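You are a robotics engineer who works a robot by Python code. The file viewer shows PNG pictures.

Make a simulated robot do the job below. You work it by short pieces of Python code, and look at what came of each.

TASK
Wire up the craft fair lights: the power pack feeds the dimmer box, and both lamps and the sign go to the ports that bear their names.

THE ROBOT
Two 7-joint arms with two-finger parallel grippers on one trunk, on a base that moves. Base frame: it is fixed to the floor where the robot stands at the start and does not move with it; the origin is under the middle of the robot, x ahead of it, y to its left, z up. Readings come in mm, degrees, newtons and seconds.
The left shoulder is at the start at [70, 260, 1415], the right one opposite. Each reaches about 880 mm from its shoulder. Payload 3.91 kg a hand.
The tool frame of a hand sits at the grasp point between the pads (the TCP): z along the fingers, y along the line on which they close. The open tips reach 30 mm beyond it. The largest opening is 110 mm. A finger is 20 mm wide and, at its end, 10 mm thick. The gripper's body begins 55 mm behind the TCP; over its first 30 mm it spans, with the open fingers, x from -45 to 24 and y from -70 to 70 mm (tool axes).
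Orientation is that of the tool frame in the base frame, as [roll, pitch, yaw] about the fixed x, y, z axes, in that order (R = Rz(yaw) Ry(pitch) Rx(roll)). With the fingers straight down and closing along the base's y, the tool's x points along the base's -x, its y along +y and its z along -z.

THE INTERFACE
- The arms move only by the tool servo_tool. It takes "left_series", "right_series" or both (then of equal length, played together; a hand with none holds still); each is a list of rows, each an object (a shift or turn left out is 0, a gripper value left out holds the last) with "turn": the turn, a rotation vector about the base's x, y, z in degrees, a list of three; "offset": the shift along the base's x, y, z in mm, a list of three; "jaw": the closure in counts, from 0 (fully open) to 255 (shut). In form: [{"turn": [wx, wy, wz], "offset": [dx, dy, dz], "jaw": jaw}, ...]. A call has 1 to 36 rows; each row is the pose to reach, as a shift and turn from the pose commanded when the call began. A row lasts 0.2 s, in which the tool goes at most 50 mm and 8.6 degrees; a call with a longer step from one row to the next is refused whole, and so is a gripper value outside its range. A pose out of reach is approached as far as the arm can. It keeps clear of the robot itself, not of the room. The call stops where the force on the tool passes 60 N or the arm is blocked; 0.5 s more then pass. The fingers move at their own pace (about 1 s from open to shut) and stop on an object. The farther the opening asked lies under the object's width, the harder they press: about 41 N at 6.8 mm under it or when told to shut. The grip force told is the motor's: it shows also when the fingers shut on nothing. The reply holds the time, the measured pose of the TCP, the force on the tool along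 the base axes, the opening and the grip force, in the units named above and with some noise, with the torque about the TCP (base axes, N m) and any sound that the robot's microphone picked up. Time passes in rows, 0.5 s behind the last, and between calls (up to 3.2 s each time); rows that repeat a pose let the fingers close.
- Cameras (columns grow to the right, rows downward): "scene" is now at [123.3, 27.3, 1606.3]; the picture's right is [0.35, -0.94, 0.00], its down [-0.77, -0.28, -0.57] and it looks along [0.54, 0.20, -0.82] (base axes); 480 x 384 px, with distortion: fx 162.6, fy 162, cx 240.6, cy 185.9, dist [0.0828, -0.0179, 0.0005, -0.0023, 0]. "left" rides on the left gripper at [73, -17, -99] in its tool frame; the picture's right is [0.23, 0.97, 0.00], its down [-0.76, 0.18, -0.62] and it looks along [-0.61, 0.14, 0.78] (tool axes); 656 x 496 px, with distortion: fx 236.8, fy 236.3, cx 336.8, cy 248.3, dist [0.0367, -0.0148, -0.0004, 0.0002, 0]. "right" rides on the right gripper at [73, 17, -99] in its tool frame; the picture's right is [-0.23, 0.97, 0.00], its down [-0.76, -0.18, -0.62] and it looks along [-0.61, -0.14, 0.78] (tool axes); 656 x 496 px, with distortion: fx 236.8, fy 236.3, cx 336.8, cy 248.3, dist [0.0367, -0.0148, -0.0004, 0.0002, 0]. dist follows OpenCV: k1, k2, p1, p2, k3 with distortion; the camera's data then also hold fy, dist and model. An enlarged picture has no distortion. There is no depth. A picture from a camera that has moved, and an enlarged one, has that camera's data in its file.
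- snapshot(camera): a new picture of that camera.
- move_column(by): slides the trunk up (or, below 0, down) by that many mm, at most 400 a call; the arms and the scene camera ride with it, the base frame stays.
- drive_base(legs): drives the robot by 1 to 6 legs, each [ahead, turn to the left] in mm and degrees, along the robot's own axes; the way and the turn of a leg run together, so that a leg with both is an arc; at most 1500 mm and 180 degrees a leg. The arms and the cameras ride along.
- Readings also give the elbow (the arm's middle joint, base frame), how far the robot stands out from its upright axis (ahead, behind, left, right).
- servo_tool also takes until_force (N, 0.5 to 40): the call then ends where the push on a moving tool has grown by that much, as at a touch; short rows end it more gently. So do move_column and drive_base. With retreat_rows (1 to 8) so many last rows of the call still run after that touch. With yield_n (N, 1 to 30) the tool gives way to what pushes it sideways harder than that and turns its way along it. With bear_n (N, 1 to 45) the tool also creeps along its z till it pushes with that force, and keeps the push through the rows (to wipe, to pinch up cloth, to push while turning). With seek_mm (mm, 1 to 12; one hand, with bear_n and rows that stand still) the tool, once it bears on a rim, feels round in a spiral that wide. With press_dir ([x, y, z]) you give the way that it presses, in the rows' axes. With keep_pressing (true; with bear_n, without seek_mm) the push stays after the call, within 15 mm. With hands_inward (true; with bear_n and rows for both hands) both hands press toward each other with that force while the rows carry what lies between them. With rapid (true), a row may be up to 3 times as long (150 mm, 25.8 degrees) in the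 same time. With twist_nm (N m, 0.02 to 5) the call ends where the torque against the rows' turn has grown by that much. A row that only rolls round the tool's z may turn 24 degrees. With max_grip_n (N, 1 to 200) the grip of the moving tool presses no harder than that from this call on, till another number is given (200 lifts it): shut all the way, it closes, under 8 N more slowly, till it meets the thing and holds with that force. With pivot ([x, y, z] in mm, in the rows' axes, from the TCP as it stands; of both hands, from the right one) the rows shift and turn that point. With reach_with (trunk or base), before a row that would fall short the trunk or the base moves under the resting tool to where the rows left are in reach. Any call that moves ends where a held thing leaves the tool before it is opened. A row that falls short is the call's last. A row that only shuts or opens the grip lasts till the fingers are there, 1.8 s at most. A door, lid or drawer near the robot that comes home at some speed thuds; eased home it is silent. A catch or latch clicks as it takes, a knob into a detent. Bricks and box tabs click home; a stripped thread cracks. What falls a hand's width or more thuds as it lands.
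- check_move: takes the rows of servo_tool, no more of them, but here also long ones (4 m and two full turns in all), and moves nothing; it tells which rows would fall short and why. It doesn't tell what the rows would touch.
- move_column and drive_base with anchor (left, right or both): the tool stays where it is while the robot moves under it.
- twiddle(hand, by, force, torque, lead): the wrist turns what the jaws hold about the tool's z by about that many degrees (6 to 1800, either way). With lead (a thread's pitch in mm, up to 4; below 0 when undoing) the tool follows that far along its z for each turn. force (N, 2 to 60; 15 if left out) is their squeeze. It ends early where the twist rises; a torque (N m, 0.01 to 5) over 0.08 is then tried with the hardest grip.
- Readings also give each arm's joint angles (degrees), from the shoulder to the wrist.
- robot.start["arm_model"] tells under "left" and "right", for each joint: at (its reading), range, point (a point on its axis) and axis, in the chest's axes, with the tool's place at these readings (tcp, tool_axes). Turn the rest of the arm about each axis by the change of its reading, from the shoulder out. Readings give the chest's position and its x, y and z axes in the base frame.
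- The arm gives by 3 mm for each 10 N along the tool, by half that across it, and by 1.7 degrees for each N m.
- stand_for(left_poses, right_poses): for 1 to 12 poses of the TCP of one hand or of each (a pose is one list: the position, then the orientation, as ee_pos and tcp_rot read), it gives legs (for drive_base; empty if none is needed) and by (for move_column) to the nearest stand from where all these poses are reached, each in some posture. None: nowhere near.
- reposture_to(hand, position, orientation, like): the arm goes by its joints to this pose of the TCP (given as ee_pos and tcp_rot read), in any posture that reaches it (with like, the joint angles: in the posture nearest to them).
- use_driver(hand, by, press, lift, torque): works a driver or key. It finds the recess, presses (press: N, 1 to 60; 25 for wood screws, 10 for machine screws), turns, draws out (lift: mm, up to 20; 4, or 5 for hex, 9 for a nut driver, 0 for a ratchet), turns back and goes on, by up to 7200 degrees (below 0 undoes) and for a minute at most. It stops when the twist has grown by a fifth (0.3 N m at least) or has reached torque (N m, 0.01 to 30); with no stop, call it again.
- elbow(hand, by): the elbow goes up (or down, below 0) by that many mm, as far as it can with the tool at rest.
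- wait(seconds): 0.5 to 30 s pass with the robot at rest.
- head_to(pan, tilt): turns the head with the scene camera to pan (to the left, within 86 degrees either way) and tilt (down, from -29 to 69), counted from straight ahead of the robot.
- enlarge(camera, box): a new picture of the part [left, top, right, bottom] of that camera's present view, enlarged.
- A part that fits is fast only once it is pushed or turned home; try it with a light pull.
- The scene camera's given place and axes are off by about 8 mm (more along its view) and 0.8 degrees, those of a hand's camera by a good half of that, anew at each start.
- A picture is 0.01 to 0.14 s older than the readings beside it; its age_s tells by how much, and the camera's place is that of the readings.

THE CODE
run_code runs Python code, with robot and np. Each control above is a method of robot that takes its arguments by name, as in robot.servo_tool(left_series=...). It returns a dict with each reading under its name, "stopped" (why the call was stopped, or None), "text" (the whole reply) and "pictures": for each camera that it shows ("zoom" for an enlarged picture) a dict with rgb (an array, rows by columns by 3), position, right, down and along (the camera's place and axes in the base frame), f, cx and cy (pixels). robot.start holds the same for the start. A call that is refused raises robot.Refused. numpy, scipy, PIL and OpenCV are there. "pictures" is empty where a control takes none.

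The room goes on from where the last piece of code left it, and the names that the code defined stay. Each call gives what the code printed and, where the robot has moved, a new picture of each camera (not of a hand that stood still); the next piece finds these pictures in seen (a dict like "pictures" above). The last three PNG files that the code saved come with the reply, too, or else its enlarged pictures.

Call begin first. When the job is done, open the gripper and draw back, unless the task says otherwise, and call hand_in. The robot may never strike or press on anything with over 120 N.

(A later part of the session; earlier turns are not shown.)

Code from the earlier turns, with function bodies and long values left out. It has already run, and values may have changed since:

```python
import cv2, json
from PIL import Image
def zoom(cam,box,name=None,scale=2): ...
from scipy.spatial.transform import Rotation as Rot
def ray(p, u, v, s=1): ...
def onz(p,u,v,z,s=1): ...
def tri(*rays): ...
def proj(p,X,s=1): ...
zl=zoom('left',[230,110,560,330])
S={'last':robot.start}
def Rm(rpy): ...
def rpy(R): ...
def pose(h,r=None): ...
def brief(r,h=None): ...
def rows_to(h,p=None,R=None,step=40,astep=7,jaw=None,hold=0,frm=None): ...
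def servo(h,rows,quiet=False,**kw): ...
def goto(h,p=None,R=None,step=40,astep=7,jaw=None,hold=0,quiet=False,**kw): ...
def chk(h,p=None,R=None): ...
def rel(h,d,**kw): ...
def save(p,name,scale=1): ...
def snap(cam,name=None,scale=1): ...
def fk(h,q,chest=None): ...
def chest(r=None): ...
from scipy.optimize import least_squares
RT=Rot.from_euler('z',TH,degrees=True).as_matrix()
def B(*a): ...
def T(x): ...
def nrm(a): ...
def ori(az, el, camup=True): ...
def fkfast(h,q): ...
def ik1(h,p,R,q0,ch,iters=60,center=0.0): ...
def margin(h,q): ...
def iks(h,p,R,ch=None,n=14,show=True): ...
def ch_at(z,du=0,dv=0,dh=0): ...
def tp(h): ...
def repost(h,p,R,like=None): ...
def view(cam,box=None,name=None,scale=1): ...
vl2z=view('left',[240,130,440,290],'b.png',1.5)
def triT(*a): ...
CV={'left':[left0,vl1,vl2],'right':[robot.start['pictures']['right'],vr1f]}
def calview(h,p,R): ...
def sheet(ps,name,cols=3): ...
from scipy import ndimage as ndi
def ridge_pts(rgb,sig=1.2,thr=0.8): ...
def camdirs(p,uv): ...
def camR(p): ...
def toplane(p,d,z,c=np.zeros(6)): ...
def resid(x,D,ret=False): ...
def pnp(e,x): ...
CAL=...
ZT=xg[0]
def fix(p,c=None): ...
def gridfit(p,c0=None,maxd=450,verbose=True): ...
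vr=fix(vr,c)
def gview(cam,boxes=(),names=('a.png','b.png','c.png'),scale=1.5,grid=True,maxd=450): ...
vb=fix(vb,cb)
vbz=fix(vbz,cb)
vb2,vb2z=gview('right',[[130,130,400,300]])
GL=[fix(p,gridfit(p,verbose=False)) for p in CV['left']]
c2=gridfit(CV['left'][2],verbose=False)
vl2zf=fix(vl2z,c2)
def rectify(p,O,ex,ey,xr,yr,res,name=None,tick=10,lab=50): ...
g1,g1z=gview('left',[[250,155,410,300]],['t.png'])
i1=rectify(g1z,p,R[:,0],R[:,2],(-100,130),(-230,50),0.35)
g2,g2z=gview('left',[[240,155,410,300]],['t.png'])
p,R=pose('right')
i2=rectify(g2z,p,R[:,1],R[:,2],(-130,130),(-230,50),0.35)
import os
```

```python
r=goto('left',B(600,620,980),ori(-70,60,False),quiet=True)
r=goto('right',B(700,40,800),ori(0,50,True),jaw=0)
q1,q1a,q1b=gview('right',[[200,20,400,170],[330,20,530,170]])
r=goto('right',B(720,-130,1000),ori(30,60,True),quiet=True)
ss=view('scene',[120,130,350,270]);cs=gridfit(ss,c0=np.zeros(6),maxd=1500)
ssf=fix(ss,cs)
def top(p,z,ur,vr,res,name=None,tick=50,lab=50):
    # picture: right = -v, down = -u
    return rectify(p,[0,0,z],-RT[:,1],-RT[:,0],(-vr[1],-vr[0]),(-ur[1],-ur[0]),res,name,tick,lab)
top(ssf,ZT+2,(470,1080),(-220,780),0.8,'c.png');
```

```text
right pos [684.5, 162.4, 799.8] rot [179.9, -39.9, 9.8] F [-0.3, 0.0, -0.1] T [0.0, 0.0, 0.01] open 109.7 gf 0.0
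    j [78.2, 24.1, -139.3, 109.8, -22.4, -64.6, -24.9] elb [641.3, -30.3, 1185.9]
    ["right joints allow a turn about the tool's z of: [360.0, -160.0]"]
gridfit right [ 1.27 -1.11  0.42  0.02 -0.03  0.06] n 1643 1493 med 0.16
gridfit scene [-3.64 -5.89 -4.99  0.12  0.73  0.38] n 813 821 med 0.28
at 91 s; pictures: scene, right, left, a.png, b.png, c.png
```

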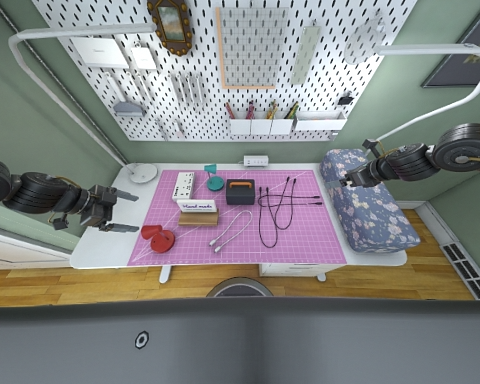

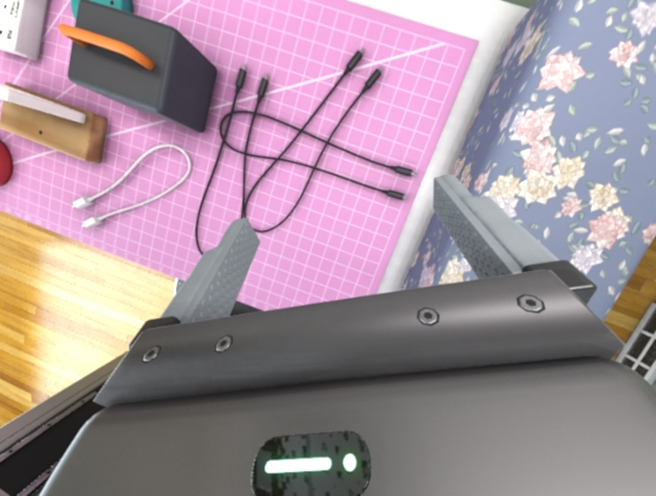

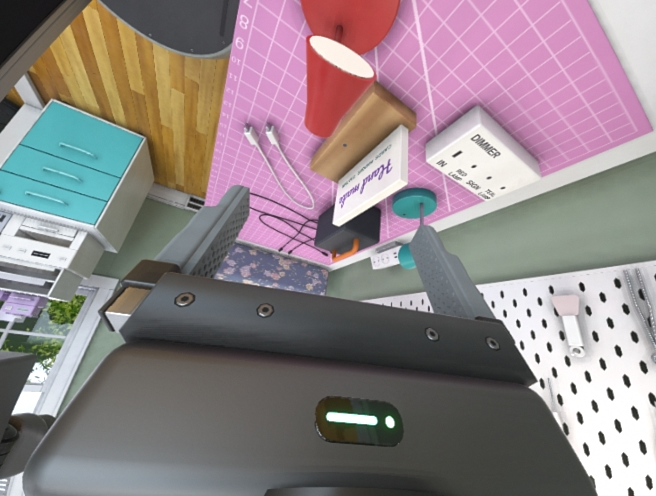

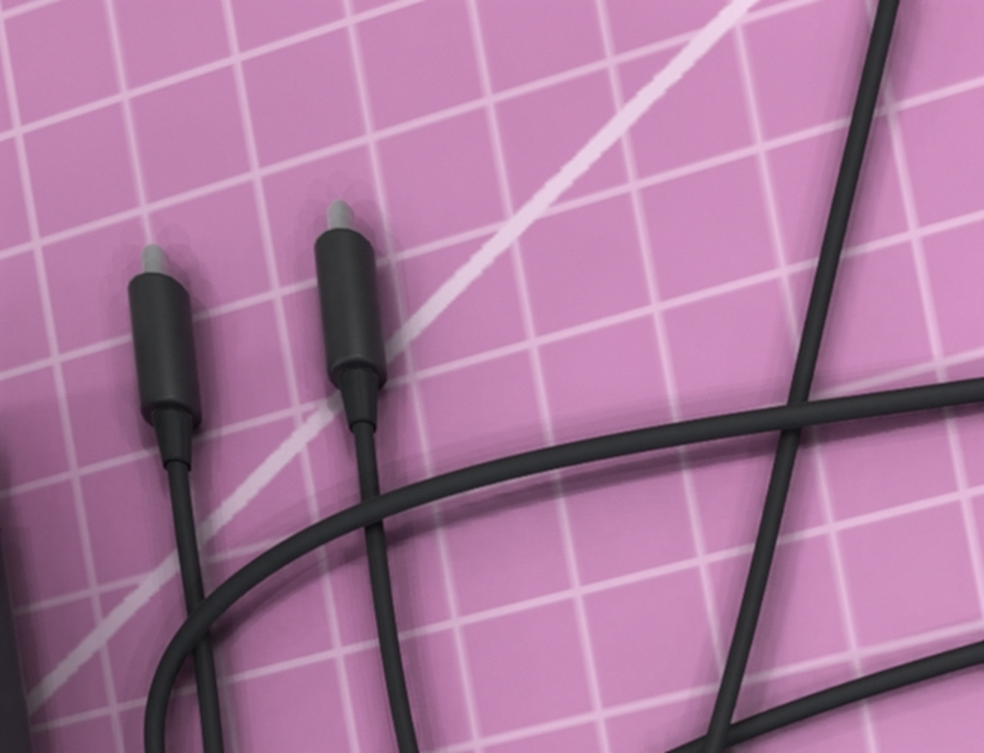

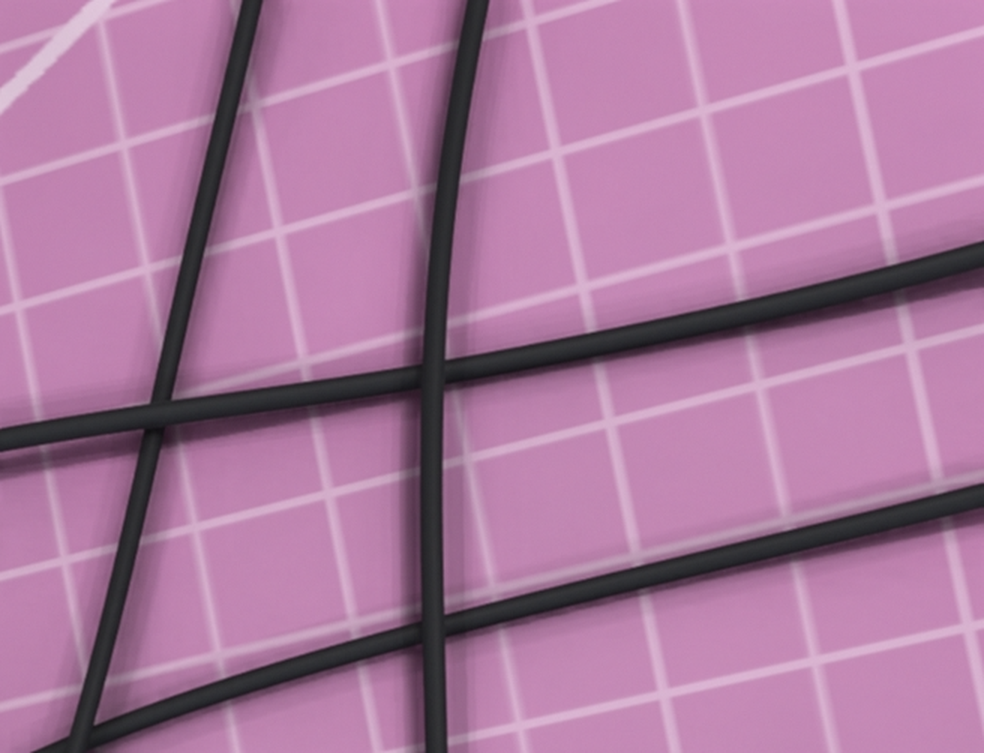

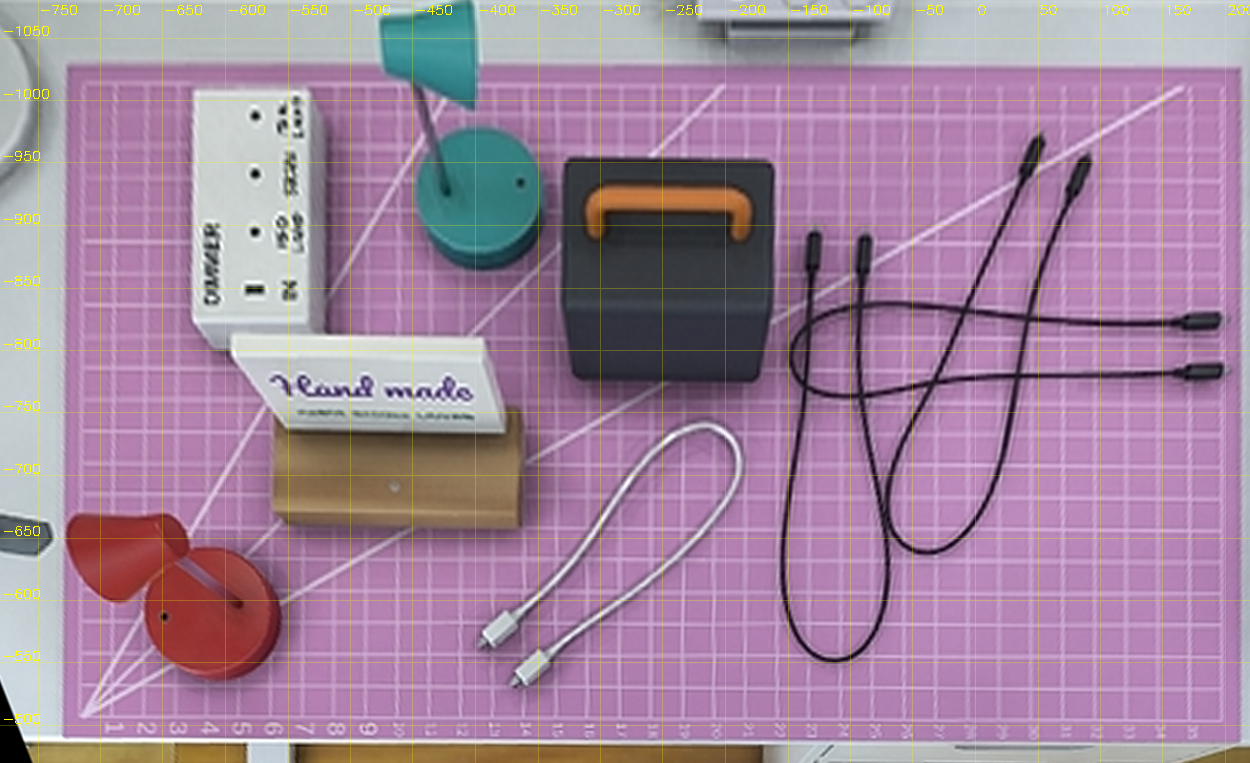

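```python
CAL['scene']=cs.copy()
print('sign top right back',triT(ray(GL[5],281,76),ray(GL[3],349,183)), 'front',triT(ray(GL[3],336,181),ray(g1,458,123)))
OBS={
 'pack':('box',[778,171,690],[881,322,792]),
 'handle':('box',[823,187,790],[837,305,822]),
 'signbase':('box',[659,364,690],[739,555,722]),
 'sign':('box',[716,370,720],[733,548,812]),
 'dimmer':('box',[797,519,690],[976,609,733]),
 'tealbase':('cyl',[916,393,690],50,716),
 'tealstem':('cap',[912,418,716],[913,421,835],4,4),
 'tealshade':('cone',[913,431,844],[917,377,832],13,29),
 'redbase':('cyl',[586,607,690],50,719),
 'redstem':('cap',[591,582,719],[591,581,835],4,4),
 'redshade':('cone',[593,571,846],[583,623,834],13,29),
 'strip':('box',[1035,68,690],[1090,226,775]),
 'wall':('box',[1070,-2000,0],[2000,2000,3000]),
 'bins':('box',[995,-270,925],[1100,310,1120]),
 'peg':('box',[1040,-300,860],[1100,1000,2000]),
 'floral':('box',[530,-480,690],[1070,-232,850]),
 'wlampbase':('cyl',[965,850,690],95,715),
 'wlampstem':('cap',[930,915,700],[900,900,1200],15,15),
 'barL':('cap',[958,470,1333],[890,820,1320],25,25),
 'barR':('cap',[911,-100,1302],[916,-450,1270],25,25),
 'table':('box',[487,-470,660],[1090,910,ZT]),
 'lwall':('box',[520,990,0],[1200,2000,3000]),
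}
def sdf(o,P):
    if o[0]=='box':
        lo,hi=np.array(o[1],float),np.array(o[2],float);q=np.maximum(lo-P,P-hi)
        return np.linalg.norm(np.maximum(q,0),axis=1)+np.minimum(q.max(1),0)
    if o[0]=='cyl':
        q=np.c_[np.linalg.norm(P[:,:2]-o[1][:2],axis=1)-o[2],P[:,2]-o[3]]
        return np.linalg.norm(np.maximum(q,0),axis=1)+np.minimum(q.max(1),0)
    a,b=np.array(o[1],float),np.array(o[2],float);L=np.linalg.norm(b-a);d=(b-a)/L;t=(P-a)@d;tc=np.clip(t,0,L)
    rr=o[3]+(o[4]-o[3])*tc/L
    if o[0]=='cap': return np.linalg.norm(P-a-tc[:,None]*d,axis=1)-rr
    q=np.c_[np.linalg.norm(P-a-t[:,None]*d,axis=1)-rr,np.maximum(-t,t-L)]
    return np.linalg.norm(np.maximum(q,0),axis=1)+np.minimum(q.max(1),0)
def boxpts(lo,hi,s=6):
    g=[np.linspace(l,h,max(2,int(np.ceil((h-l)/s))+1)) for l,h in zip(lo,hi)]
    P=np.stack(np.meshgrid(*g,indexing='ij'),-1).reshape(-1,3)
    return P[((P==np.array(lo))|(P==np.array(hi))).any(1)]
def gripper_parts(h,op):
    sy=-1 if h=='left' else 1;o=op/2
    cam=np.array([73,17*sy,-99.]);al=nrm([-0.61,-0.14*sy,0.78]);ri=nrm([-0.23*sy,0.97,0]);dn=np.cross(al,ri)
    cb=boxpts([-13,-13,-26],[13,13,2])
    ang=np.linspace(0,2*np.pi,24);ring=np.vstack([np.c_[36*np.cos(ang),36*np.sin(ang),np.full(24,z)] for z in np.arange(-140,-99,8)])
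    return {'finger':np.vstack([boxpts([-10,o,0],[10,o+10,30],4),boxpts([-10,-o-10,0],[10,-o,30],4),boxpts([-11,o,-55],[11,o+15,0]),boxpts([-11,-o-15,-55],[11,-o,0])]),
     'palm':np.vstack([boxpts([-24,-57,-105],[24,57,-54]),ring]),'box':boxpts([-45,-17,-97],[-24,17,-57]),
     'cam':np.vstack([cam+cb@np.array([ri,dn,al]),np.linspace([35,8*sy,-130],[75,17*sy,-118],6),np.linspace([35,8*sy,-142],[78,17*sy,-142],6)])}
def clear(h,p,R,op=25,pts=None,skip=(),thr=30,show=True):
    parts={k:(v@R.T+p,0) for k,v in gripper_parts(h,op).items()}
    parts['wrist']=(np.array([p-190*R[:,2]]),52)
    if pts is not None:
        parts['fore']=(np.vstack([np.linspace(pts[3],pts[4],10),np.linspace(pts[4],pts[5],4)]),48)
        parts['upper']=(np.linspace(pts[1],pts[3],12),65)
    out=[]
    for k,(P,rad) in parts.items():
        P=P@RT
        for n,o in OBS.items():
            if n in skip or (k,n) in skip: continue
            d=sdf(o,P).min()-rad
            if d<thr: out.append((round(float(d),1),k,n))
    out.sort()
    if show: print('   clear',out[:7])
    return out
def overlay(p,name=None,s=2):
    im=cv2.resize(p['rgb'],None,fx=s,fy=s,interpolation=cv2.INTER_CUBIC).copy()
    def pl(P):
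        P=[B(x) for x in P]
        if min((x-p['position'])@p['along']/np.linalg.norm(x-p['position']) for x in P)<0.45: return
        cv2.polylines(im,[np.array([proj(p,x,s) for x in P]).round().astype(np.int32)],False,(0,255,0),1,cv2.LINE_AA)
    for n,o in OBS.items():
        if n in('wall','table','lwall','peg'):continue
        if o[0]=='box':
            lo,hi=o[1],o[2];c=[[(lo,hi)[i>>k&1][k] for k in range(3)] for i in range(8)]
            for i in range(8):
                for k in range(3):
                    if not i>>k&1: pl(np.linspace(c[i],c[i|1<<k],6))
        elif o[0]=='cyl':
            a=np.linspace(0,2*np.pi,30);pl(np.c_[o[1][0]+o[2]*np.cos(a),o[1][1]+o[2]*np.sin(a),np.full(30,o[3])])
        else:
            a,b=np.array(o[1],float),np.array(o[2],float);pl(np.linspace(a,b,5));d=nrm(b-a);e1=nrm(np.cross(d,[1,0.1,0]));e2=np.cross(d,e1);t=np.linspace(0,2*np.pi,24)[:,None]
            pl(a+o[3]*(np.cos(t)*e1+np.sin(t)*e2));pl(b+o[4]*(np.cos(t)*e1+np.sin(t)*e2))
    if name: Image.fromarray(im).save(name)
    return im
lv,=gview('left');rv,=gview('right')
overlay(lv,'a.png');overlay(GL[3],'b.png');overlay(fix(view('scene')),'c.png',3);
```

```text
sign top right back (array([725.4, 358.5, 773.6]), array([16.7, 16.7])) front (array([722.3, 370.8, 816.3]), array([0.3, 0.3]))
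gridfit left [ 1.21 -1.24 -1.38 -0.08 -0.02  0.02] n 677 536 med 0.12
gridfit right [ 3.03  0.09  0.56 -0.05 -0.26 -0.14] n 994 906 med 0.21
at 91 s; pictures: a.png, b.png, c.png
```

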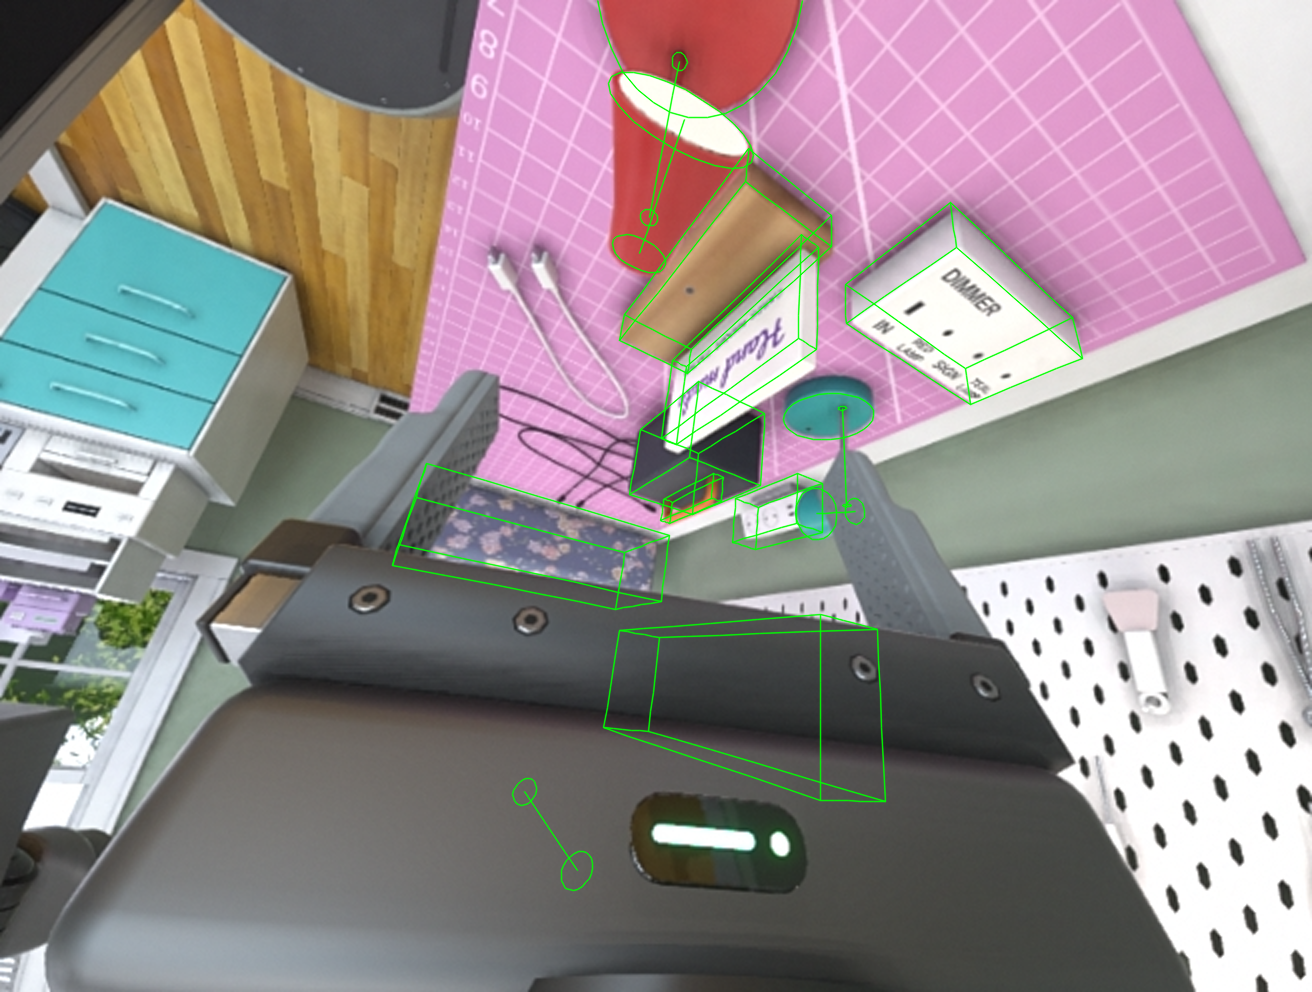

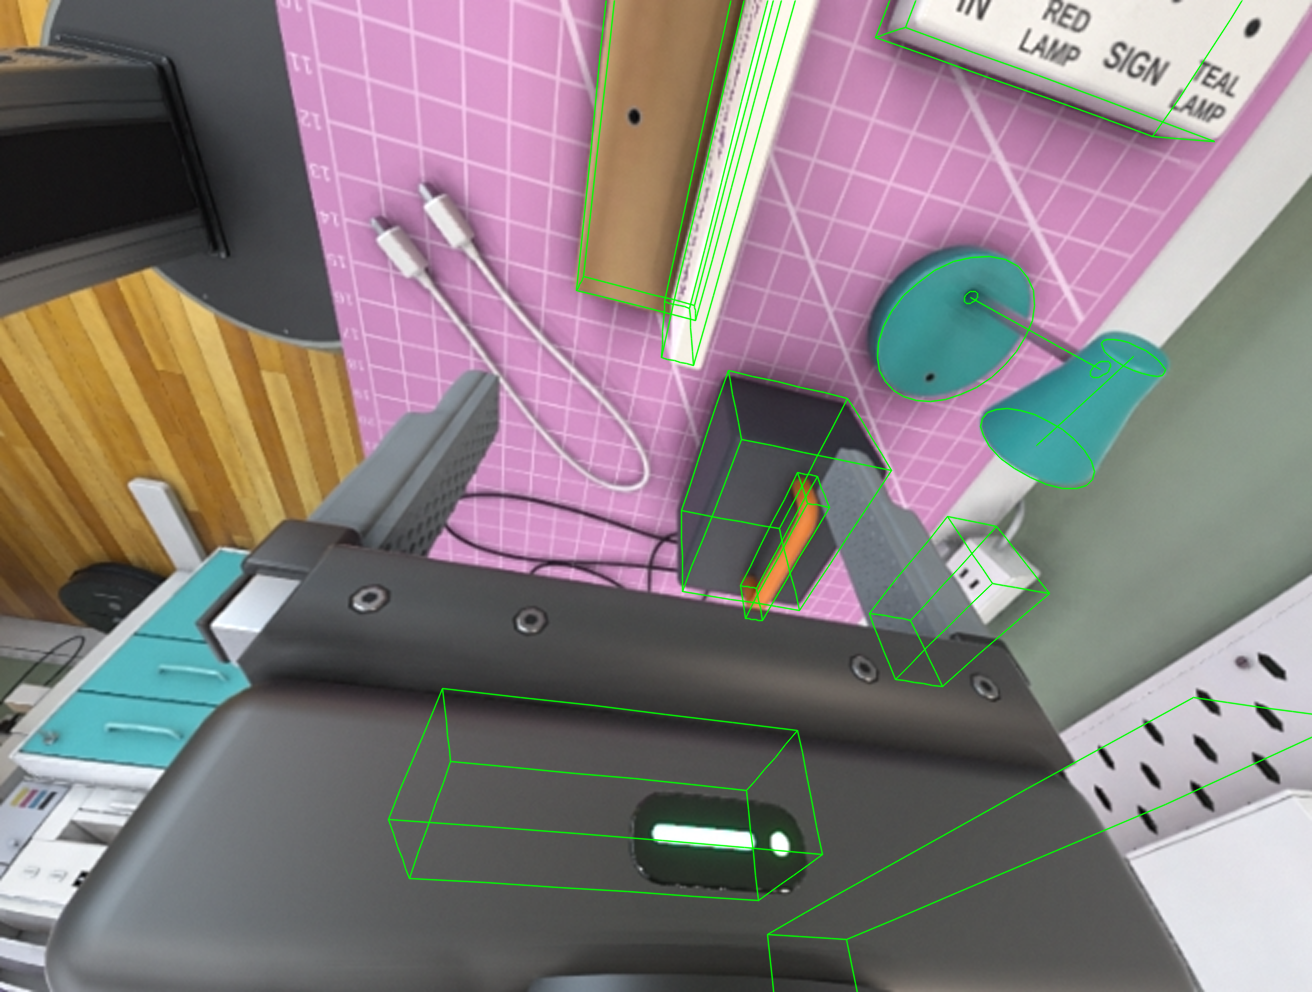

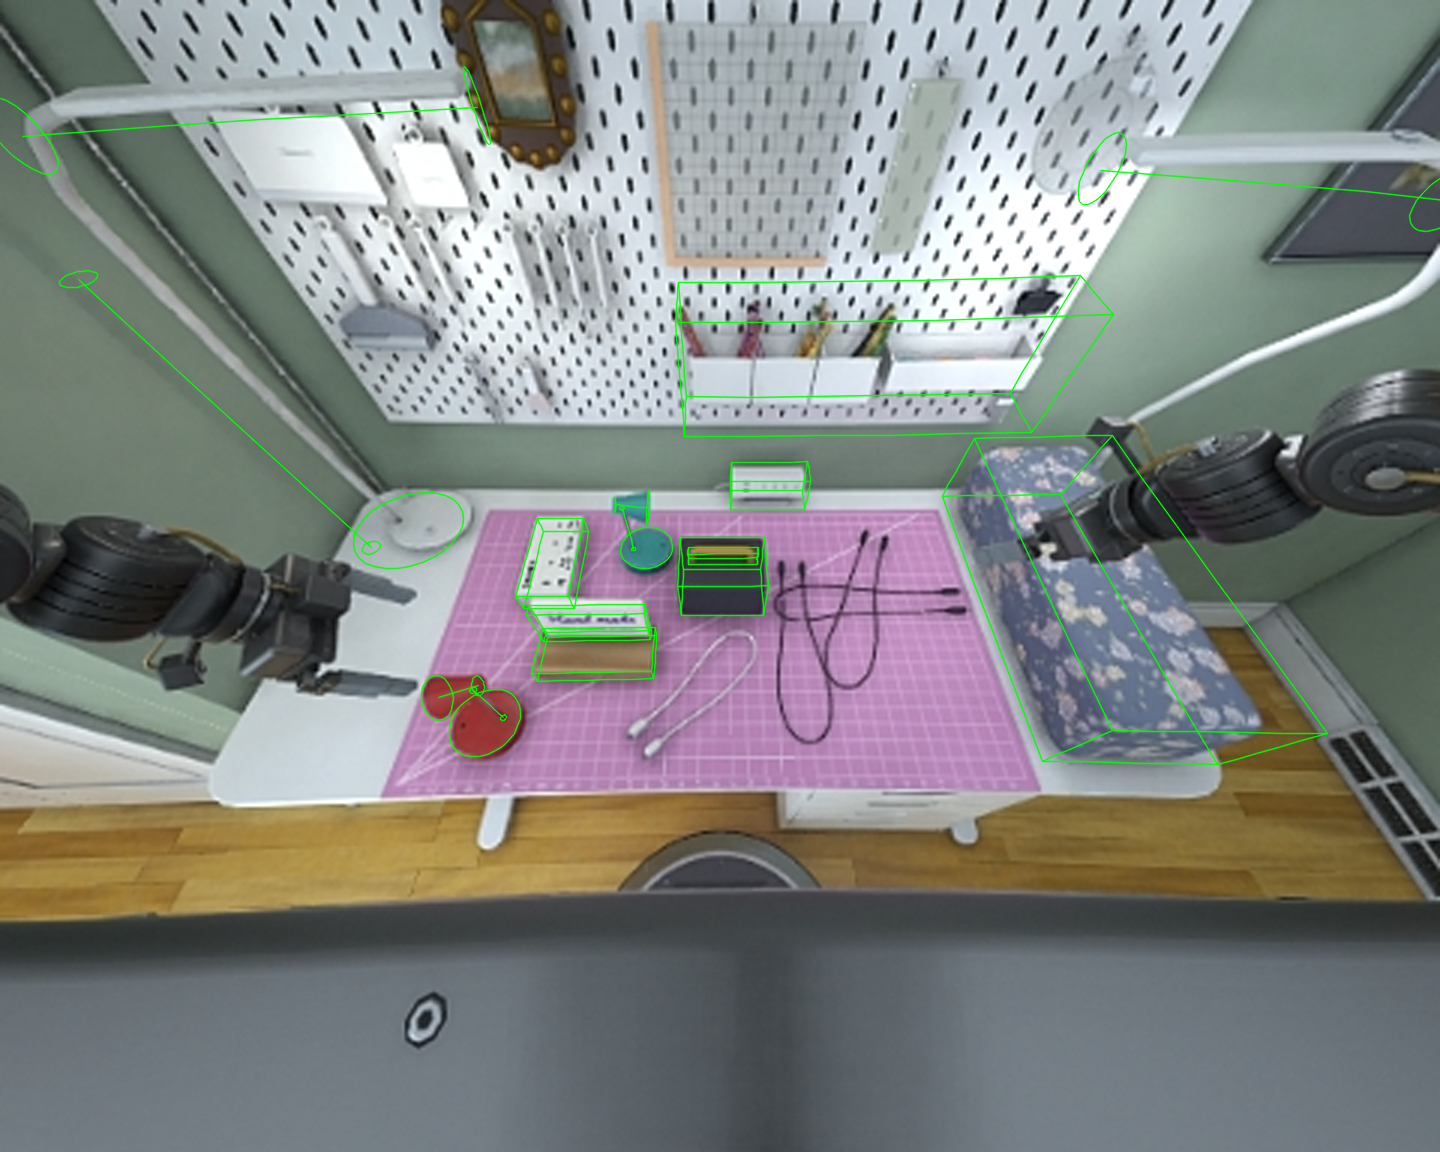

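```python
OBS['sign']=('box',[720,370,720],[737,549,818])
OBS['wlampstem']=('cap',[985,900,700],[960,960,1200],20,20)
top(q1a,ZT+6,(830,910),(70,150),0.1,'a.png',tick=5,lab=10)
PORT={'teal':[918.4,360.7,715.5],'sign':[679.5,457.5,721.8],'red':[580.2,638.4,719.4],'dT':[956.3,561.1,733],'dS':[912.1,561.2,733],'dR':[867.8,561.3,733],'dIN':[823.6,561.4,733]}
def inspose(port,az,el,gh=15):
    R=ori(az,el,False);G=B(np.array(PORT[port])+[0,0,gh]);return G-25*R[:,2],R
for port,h,az,el in [('teal','right',110,45),('teal','right',110,55),('teal','right',100,55),('sign','right',20,45),('sign','left',-20,45),('red','left',-80,45),('dT','left',-80,45),('dIN','right',0,55),('dIN','left',0,55)]:
    p,R=inspose(port,az,el);print(port,h,az,el);clear(h,p,R)
    for (z,du,dh) in [(1200,0,0),(1150,0,30 if h=='right' else -25)]:
        o=iks(h,p,R,ch_at(z,du,0,dh),n=6,show=False)
        print('     ',z,dh,[(round(m),q.round(0).tolist(),T(pts[3]).round(0).tolist()) for m,q,pts in o[:2]])
```

```text
teal right 110 45
   clear [(-2.9, 'wrist', 'bins'), (1.5, 'palm', 'pack'), (3.9, 'finger', 'tealbase'), (17.6, 'wrist', 'peg'), (21.0, 'finger', 'pack'), (27.0, 'finger', 'table')]
      1200 0 []
      1150 30 [(33, [71.0, 30.0, -93.0, 41.0, -51.0, 40.0, 27.0], [768.0, 81.0, 1038.0])]
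teal right 110 55
   clear [(-13.0, 'wrist', 'bins'), (1.0, 'palm', 'pack'), (4.7, 'finger', 'tealbase'), (20.9, 'finger', 'pack'), (22.9, 'box', 'tealshade'), (27.4, 'wrist', 'peg'), (27.8, 'finger', 'table')]
      1200 0 []
      1150 30 [(28, [74.0, 30.0, -93.0, 45.0, -56.0, 29.0, 30.0], [772.0, 89.0, 1053.0]), (6, [78.0, 10.0, 138.0, 22.0, 78.0, 6.0, 149.0], [759.0, 164.0, 1053.0])]
teal right 100 55
   clear [(-7.5, 'palm', 'pack'), (4.7, 'finger', 'tealbase'), (6.2, 'wrist', 'bins'), (16.1, 'finger', 'pack'), (26.0, 'box', 'tealshade'), (27.8, 'finger', 'table'), (28.7, 'cam', 'pack')]
      1200 0 []
      1150 30 [(31, [70.0, 35.0, -84.0, 57.0, -53.0, 17.0, 41.0], [769.0, 50.0, 1039.0]), (13, [48.0, -7.0, 58.0, 57.0, -52.0, -102.0, -57.0], [652.0, 225.0, 911.0])]
sign right 20 45
   clear [(4.2, 'finger', 'signbase'), (22.8, 'finger', 'sign')]
      1200 0 [(12, [43.0, -11.0, -95.0, 78.0, 2.0, -75.0, 79.0], [532.0, 97.0, 931.0]), (7, [27.0, -16.0, -85.0, 74.0, 44.0, -68.0, 25.0], [452.0, 124.0, 885.0])]
      1150 30 [(15, [40.0, 16.0, -79.0, 109.0, -13.0, -100.0, 99.0], [656.0, 121.0, 871.0]), (1, [87.0, -17.0, -135.0, 104.0, -83.0, -45.0, -125.0], [648.0, 352.0, 1112.0])]
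sign left -20 45
   clear [(4.2, 'finger', 'signbase'), (22.8, 'finger', 'sign'), (28.2, 'palm', 'redshade'), (29.4, 'palm', 'redstem')]
      1200 0 [(24, [-7.0, 24.0, -15.0, 120.0, -28.0, -56.0, 38.0], [273.0, 657.0, 849.0]), (24, [7.0, 43.0, -46.0, 120.0, -9.0, -55.0, 52.0], [344.0, 752.0, 911.0])]
      1150 -25 [(5, [-41.0, 44.0, -3.0, 139.0, 5.0, -55.0, 44.0], [358.0, 762.0, 923.0]), (4, [-27.0, 63.0, -41.0, 140.0, 45.0, -53.0, 34.0], [470.0, 784.0, 971.0])]
red left -80 45
   clear [(4.8, 'finger', 'redbase')]
      1200 0 [(46, [25.0, 75.0, -62.0, 97.0, -38.0, 23.0, 24.0], [353.0, 870.0, 1091.0])]
      1150 -25 [(36, [-9.0, 100.0, -89.0, 108.0, 35.0, 29.0, 40.0], [554.0, 798.0, 1187.0]), (36, [13.0, 101.0, -105.0, 108.0, 27.0, 30.0, 37.0], [532.0, 808.0, 1190.0])]
dT left -80 45
   clear [(4.4, 'finger', 'dimmer')]
      1200 0 []
      1150 -25 [(38, [65.0, 63.0, -92.0, 41.0, -46.0, 53.0, 27.0], [690.0, 673.0, 1063.0])]
dIN right 0 55
   clear [(5.2, 'finger', 'dimmer'), (6.8, 'palm', 'sign'), (28.3, 'cam', 'sign')]
      1200 0 []
      1150 30 [(14, [47.0, -9.0, -57.0, 59.0, 32.0, -88.0, 49.0], [608.0, 274.0, 908.0])]
dIN left 0 55
   clear [(5.2, 'finger', 'dimmer'), (6.8, 'palm', 'sign'), (19.8, 'cam', 'sign')]
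      1200 0 [(37, [41.0, 43.0, -55.0, 95.0, -47.0, -50.0, 102.0], [490.0, 753.0, 989.0]), (32, [19.0, 20.0, -5.0, 95.0, -52.0, -67.0, 61.0], [428.0, 641.0, 872.0])]
      1150 -25 [(24, [-12.0, 74.0, -8.0, 120.0, -47.0, -49.0, 122.0], [547.0, 784.0, 1034.0]), (21, [8.0, 1.0, 37.0, 120.0, 45.0, -94.0, -57.0], [472.0, 447.0, 780.0])]
at 91 s; pictures: a.png
```

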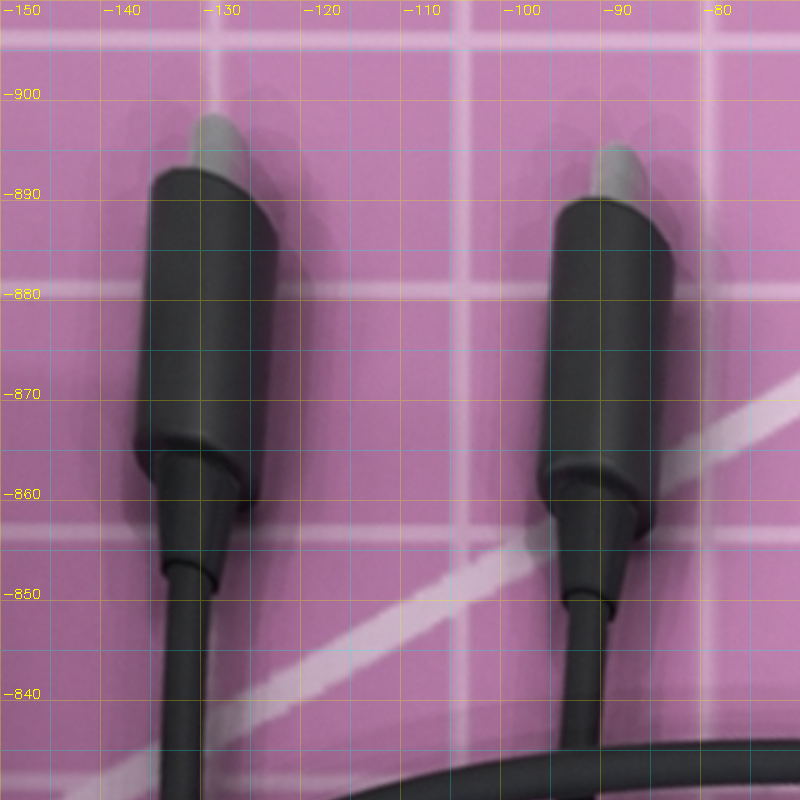

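```python
def jawc(mm): return int(round(255*(1-mm/110)))
PR=5.75
def pickpose(c,az,el=45,back=5,h=0.7):
    R=ori(az,el,True);a=B(np.cos(np.radians(az)),np.sin(np.radians(az)),0)
    L=np.array(c,float)-back*a;L[2]=c[2]-PR+h
    return L-R@np.array([-10,0,30.]),R
def armpts(h):
    return fk(h,S['last'][h+'_joint angles'],chest())[2]
def tool_in_cam(h):
    sy=-1 if h=='left' else 1
    return sy
def fingers_overlay(h,p,r,name,s=1.5,extra=()):
    # p: raw picture (not grid-fixed); uses CAL
    q=fix(p.get('raw',p));P,R=pose(h,r);o=r[h+'_opening']/2
    im=cv2.resize(q['rgb'],None,fx=s,fy=s,interpolation=cv2.INTER_CUBIC).copy()
    for sg in(-1,1):
        pts=[[10,sg*o,0],[10,sg*o,30],[-10,sg*o,30],[-10,sg*o,0]]
        cv2.polylines(im,[np.array([proj(q,P+R@np.array(x),s) for x in pts]).round().astype(np.int32)],False,(0,255,0),1,cv2.LINE_AA)
        pts=[[10,sg*o,30],[10,sg*(o+10),30],[10,sg*(o+10),0]]
        cv2.polylines(im,[np.array([proj(q,P+R@np.array(x),s) for x in pts]).round().astype(np.int32)],False,(0,255,0),1,cv2.LINE_AA)
    for X in extra: cv2.drawMarker(im,tuple(proj(q,X,s).round().astype(int).tolist()),(255,0,0),cv2.MARKER_CROSS,14,1)
    Image.fromarray(im).save(name)
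c0=B(945,-85,ZT+PR);p,R=pickpose(c0,-25);clear('right',p,R,skip=('table',))
o=iks('right',p,R,n=8)
r=goto('right',B(800,-60,900),ori(-10,50,True),jaw=jawc(24),quiet=True)
chk('right',p+[0,0,50],R)
r=goto('right',p+[0,0,50],R,hold=2)
clear('right',*pose('right'),pts=armpts('right'),thr=60)
h1,h1z=gview('right',[[260,130,420,280]])
fingers_overlay('right',h1z,r,'a.png')
```

```text
clear []
  margin 33 [ 46.  16. -72.  35.  -4. -38. -88.] elbow [ 560.  -86. 1035.] wrist [806. -20. 856.]
  margin 8 [ 52. -15.  91.  35.   9.  -3. 104.] elbow [ 579.   58. 1053.] wrist [806. -20. 856.]
every row is in reach
right pos [927.5, 81.9, 774.0] rot [-179.5, -44.7, -15.1] F [0.8, 1.0, -0.4] T [0.02, 0.03, 0.0] open 24.5 gf 0.1
    j [65.3, 21.0, -114.1, 50.5, -23.9, -36.2, -38.5] elb [621.2, -8.1, 1125.9]
    ["right joints allow a turn about the tool's z of: [360.0, -160.0]"]
   clear [(52.6, 'finger', 'table')]
gridfit right [ 0.21 -2.74  2.32 -0.34  0.1   0.07] n 496 452 med 0.11
at 95 s; pictures: scene, right, a.png
```

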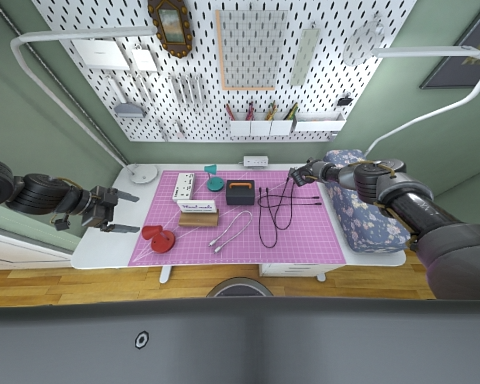

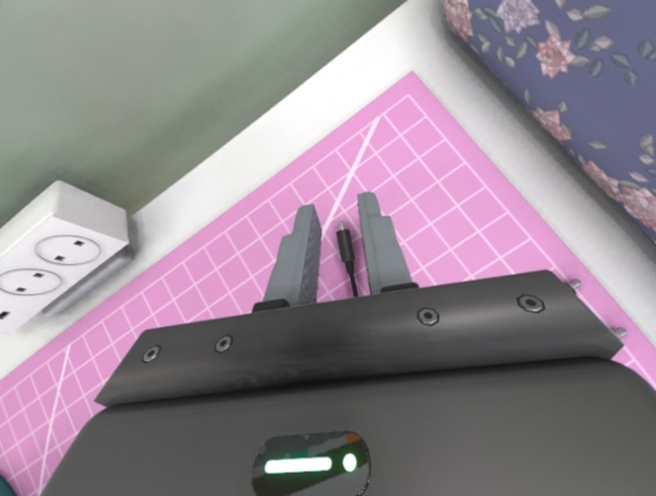

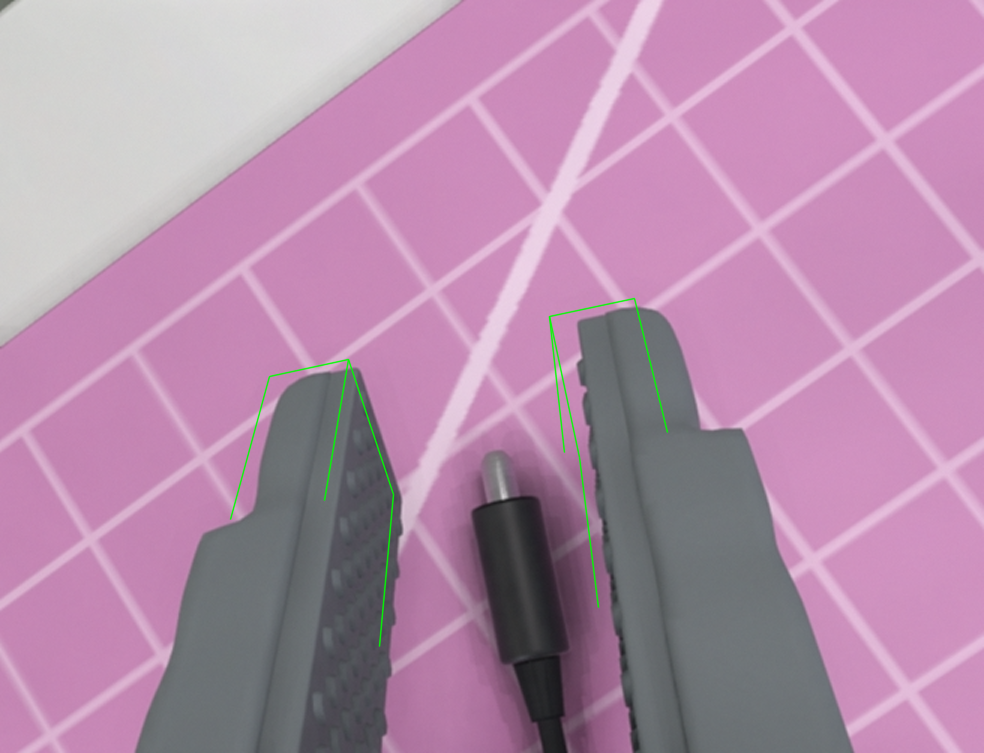

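```python
def nomcam(h):
    # nominal camera pose in tool frame, from a picture and its readings
    p=robot.start['pictures'][h];P,R=pose(h,robot.start)
    return R.T@(p['position']-P),R.T@camR(p)
NOM={}
for h,sy in(('left',-1),('right',1)):
    t,Rc=nomcam(h);print(h,t,Rc.T.round(3).tolist());NOM[h]=(t,Rc)
def toolcam(p,h,c):
    # picture p expressed in the tool frame with mount correction c
    t,Rc=NOM[h];R=Rc@Rot.from_rotvec(c[3:],degrees=True).as_matrix()
    q=dict(p);q.update(position=t+Rc@c[:3],right=R[:,0],down=R[:,1],along=R[:,2]);return q
def fitmount(h,obs):
    def f(x):
        c=np.r_[x[:3],CAL[h][3:]];out=[]
        for p,s,(u,v),sx,sg,op in obs:
            X=[sx*(10-x[4]),sg*(op/2+x[3]),30-x[4]]
            q=toolcam(p,h,c);out+=list((proj(q,X,s)-[u,v])/(p['f']*s)*150)
        return np.r_[out,0.3*(x[4]-0.3),0.3*(x[3]-1),0.05*(x[2]-CAL[h][2])]
    s=least_squares(f,np.r_[CAL[h][:3],1,0.3]);print(s.x,s.fun);return np.r_[s.x[:3],CAL[h][3:]]
MOUNT={}
MOUNT['right']=fitmount('right',[(h1z,1.5,(358,370),1,-1,24.5),(h1z,1.5,(401,497),-1,-1,24.5),(h1z,1.5,(579,321),1,1,24.5),(vbz,1.5,(622,388),1,-1,110),(vbz,1.5,(678,495),-1,-1,110),(vb,1,(434.5,179),1,1,110)])
def truepose(h,p):
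    t,Rc=NOM[h];c=MOUNT[h];Rm_=Rc@Rot.from_rotvec(c[3:],degrees=True).as_matrix();tm=t+Rc@c[:3]
    R=camR(p)@Rm_.T;return p['position']-R@tm,R
P,R=truepose('right',h1);P0,R0=pose('right');print('true-reading',T(P-P0),T(Rot.from_matrix(R@R0.T).as_rotvec(degrees=True)))
def findplug(p,near,z=None,rad=40,name=None,thr=75):
    z=ZT+PR if z is None else z;res=0.2;n=T(near)
    im=rectify(p,B(n[0],n[1],z),RT[:,0],-RT[:,1],(-rad,rad),(-rad,rad),res,tick=0)
    f=im.astype(int);pinkish=(f[...,0]-f[...,1])>22
    m=(f.max(2)<thr)&(f.max(2)>3)&~pinkish
    m=ndi.binary_fill_holes(ndi.binary_closing(m,iterations=4))
    k=cv2.getStructuringElement(cv2.MORPH_ELLIPSE,(45,45));b=cv2.morphologyEx(m.astype(np.uint8),cv2.MORPH_OPEN,k)
    lab,nl=ndi.label(b);best=None
    for i in range(1,nl+1):
        ys,xs=np.nonzero(lab==i);Pp=np.c_[xs*res-rad,-(ys*res-rad)];A=len(xs)*res*res
        if 200<A<600:
            d=np.linalg.norm(Pp.mean(0))
            if best is None or d<best[0]:best=(d,Pp,A)
    if best is None:
        if name: Image.fromarray(im).save(name)
        print('no plug');return None
    Pp=best[1];c=Pp.mean(0);w,v=np.linalg.eigh(np.cov(Pp.T));a=v[:,1]
    ys,xs=np.nonzero(m);Q=np.c_[xs*res-rad,-(ys*res-rad)]-c;t=Q@a;l=Q@np.array([-a[1],a[0]])
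    if ((t>17)&(t<28)&(abs(l)<3)).sum()>((t<-17)&(t>-28)&(abs(l)<3)).sum():a=-a
    t=(Pp-c)@a;l=(Pp-c)@np.array([-a[1],a[0]])
    if name:
        im2=im.copy();pt=lambda x:(int((x[0]+rad)/res),int((rad-x[1])/res))
        cv2.line(im2,pt(c-14*a),pt(c+22*a),(0,255,0),1);cv2.circle(im2,pt(c),4,(255,0,0),1);Image.fromarray(im2).save(name)
    az=np.degrees(np.arctan2(a[1],a[0]));C=B(n[0]+c[0],n[1]+c[1],z)
    print('plug',T(C).round(1),'az',round(az,1),'len',np.ptp(t).round(1),'wid',np.ptp(l).round(1))
    return C,az
C,az=findplug(h1z,c0,name='a.png')
```

```text
left [ 73.44 -17.13 -99.87] [[0.228, 0.974, 0.001], [-0.761, 0.179, -0.623], [-0.607, 0.142, 0.782]]
right [ 72.44  16.33 -97.97] [[-0.229, 0.973, 0.0], [-0.76, -0.179, -0.625], [-0.608, -0.143, 0.781]]
[-0.8  -0.95  1.22  0.95  0.58] [ 0.03  0.09 -0.01  0.31  0.02  0.3  -0.02  0.26  0.08 -0.35 -0.08 -0.57  0.08 -0.01  0.02]
true-reading [-0.68 -2.77 -0.15] [-0.11  0.18  0.03]
plug [934.1 -80.8 698.6] az -22.5 len 30.4 wid 11.6
at 95 s; pictures: a.png
```

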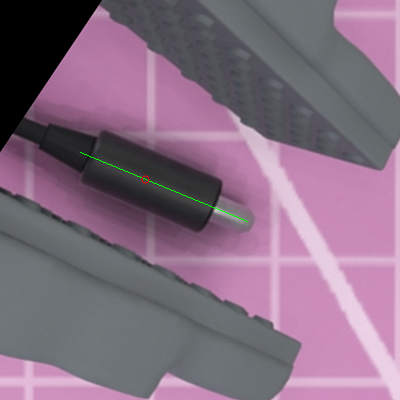

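```python
for i in range(5):
    r=robot.wait(seconds=0.5);S['last']=r
    P,R=pose('right');p=view('right');q=robot.snapshot(camera='right')
    print(P,rpy(R),'cam in tool',R.T@(p['position']-P),p['position'],q['pictures']['right']['position'],r['chest position'],r['robot x, y, heading'])
print(h1['raw']['position'],h1z['raw']['position'])
print(q.keys())
```

```text
[927.4  81.9 774.1] [-179.5  -44.7  -15.1] cam in tool [ 73.36  19.45 -99.5 ] [905.   66.9 896.3] [905.   66.9 896.3] [168.6, 285.1, 1289.4] [168.9, 285.4, 9.8]
[927.4  82.  774.2] [-179.5  -44.7  -15.1] cam in tool [ 73.36  19.45 -99.5 ] [905.   67.  896.4] [905.   67.  896.4] [168.5, 285.1, 1289.4] [168.9, 285.4, 9.8]
[927.4  82.  774.2] [-179.5  -44.7  -15.1] cam in tool [ 73.36  19.45 -99.5 ] [905.   67.  896.4] [905.   67.  896.4] [168.5, 285.2, 1289.4] [168.9, 285.4, 9.8]
[927.4  82.  774.2] [-179.5  -44.7  -15.1] cam in tool [ 73.36  19.45 -99.5 ] [905.   67.  896.4] [905.   67.  896.4] [168.5, 285.2, 1289.4] [168.9, 285.4, 9.8]
[927.4  82.  774.2] [-179.5  -44.7  -15.1] cam in tool [ 73.36  19.45 -99.5 ] [905.   67.  896.4] [905.   67.  896.4] [168.5, 285.2, 1289.4] [168.9, 285.4, 9.8]
[905.1  66.9 896.2] [905.1  66.9 896.2]
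dict_keys(['stopped', 'text', 'taken', 'pictures'])
at 97 s; pictures: scene
```

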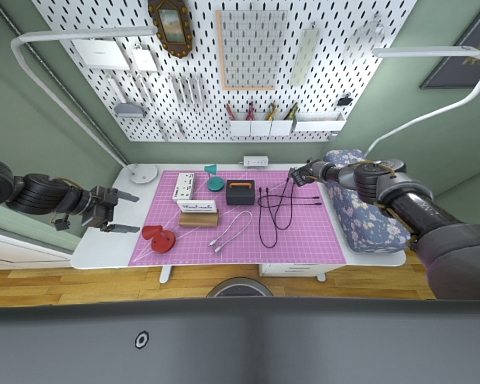

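```python
OFF={'left':(np.zeros(3),np.eye(3)),'right':(np.zeros(3),np.eye(3))}
def sync(h,p):
    P,R=truepose(h,p);P0,R0=pose(h);OFF[h]=(P-P0,R@R0.T);return P,R
def tpose(h):
    P0,R0=pose(h);return P0+OFF[h][0],OFF[h][1]@R0
def tgo(h,p=None,R=None,**kw):
    return goto(h,None if p is None else np.array(p)-OFF[h][0],None if R is None else OFF[h][1].T@R,**kw)
def perr(h,p,R):
    P,Rr=tpose(h);print('  err(table frame)',T(P-p).round(1),T(Rot.from_matrix(Rr@R.T).as_rotvec(degrees=True)).round(1))
sync('right',h1)
p,R=pickpose(C,az)
r=tgo('right',p+[0,0,14],R,step=15,hold=2)
h2,h2z=gview('right',[[260,130,420,280]]);sync('right',h2)
C,az=findplug(h2z,C,name='b.png')
p,R=pickpose(C,az);perr('right',p,R)
```

```text
right pos [914.2, 89.4, 735.4] rot [179.9, -45.1, -12.7] F [-0.5, -0.5, -0.6] T [0.03, 0.0, 0.02] open 24.5 gf 0.1
    j [61.0, 17.9, -116.5, 44.6, -18.3, -34.1, -40.7] elb [606.4, 4.3, 1094.8]
    ["right joints allow a turn about the tool's z of: [360.0, -160.0]"]
gridfit right [ 0.58 -2.43  0.17 -0.19 -0.12 -0.01] n 774 761 med 0.11
plug [933.1 -81.  698.6] az -19.7 len 33.3 wid 14.0
  err(table frame) [ 0.2  2.  13.8] [-0.1 -0.1 -3. ]
at 98 s; pictures: scene, right, a.png, b.png
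```

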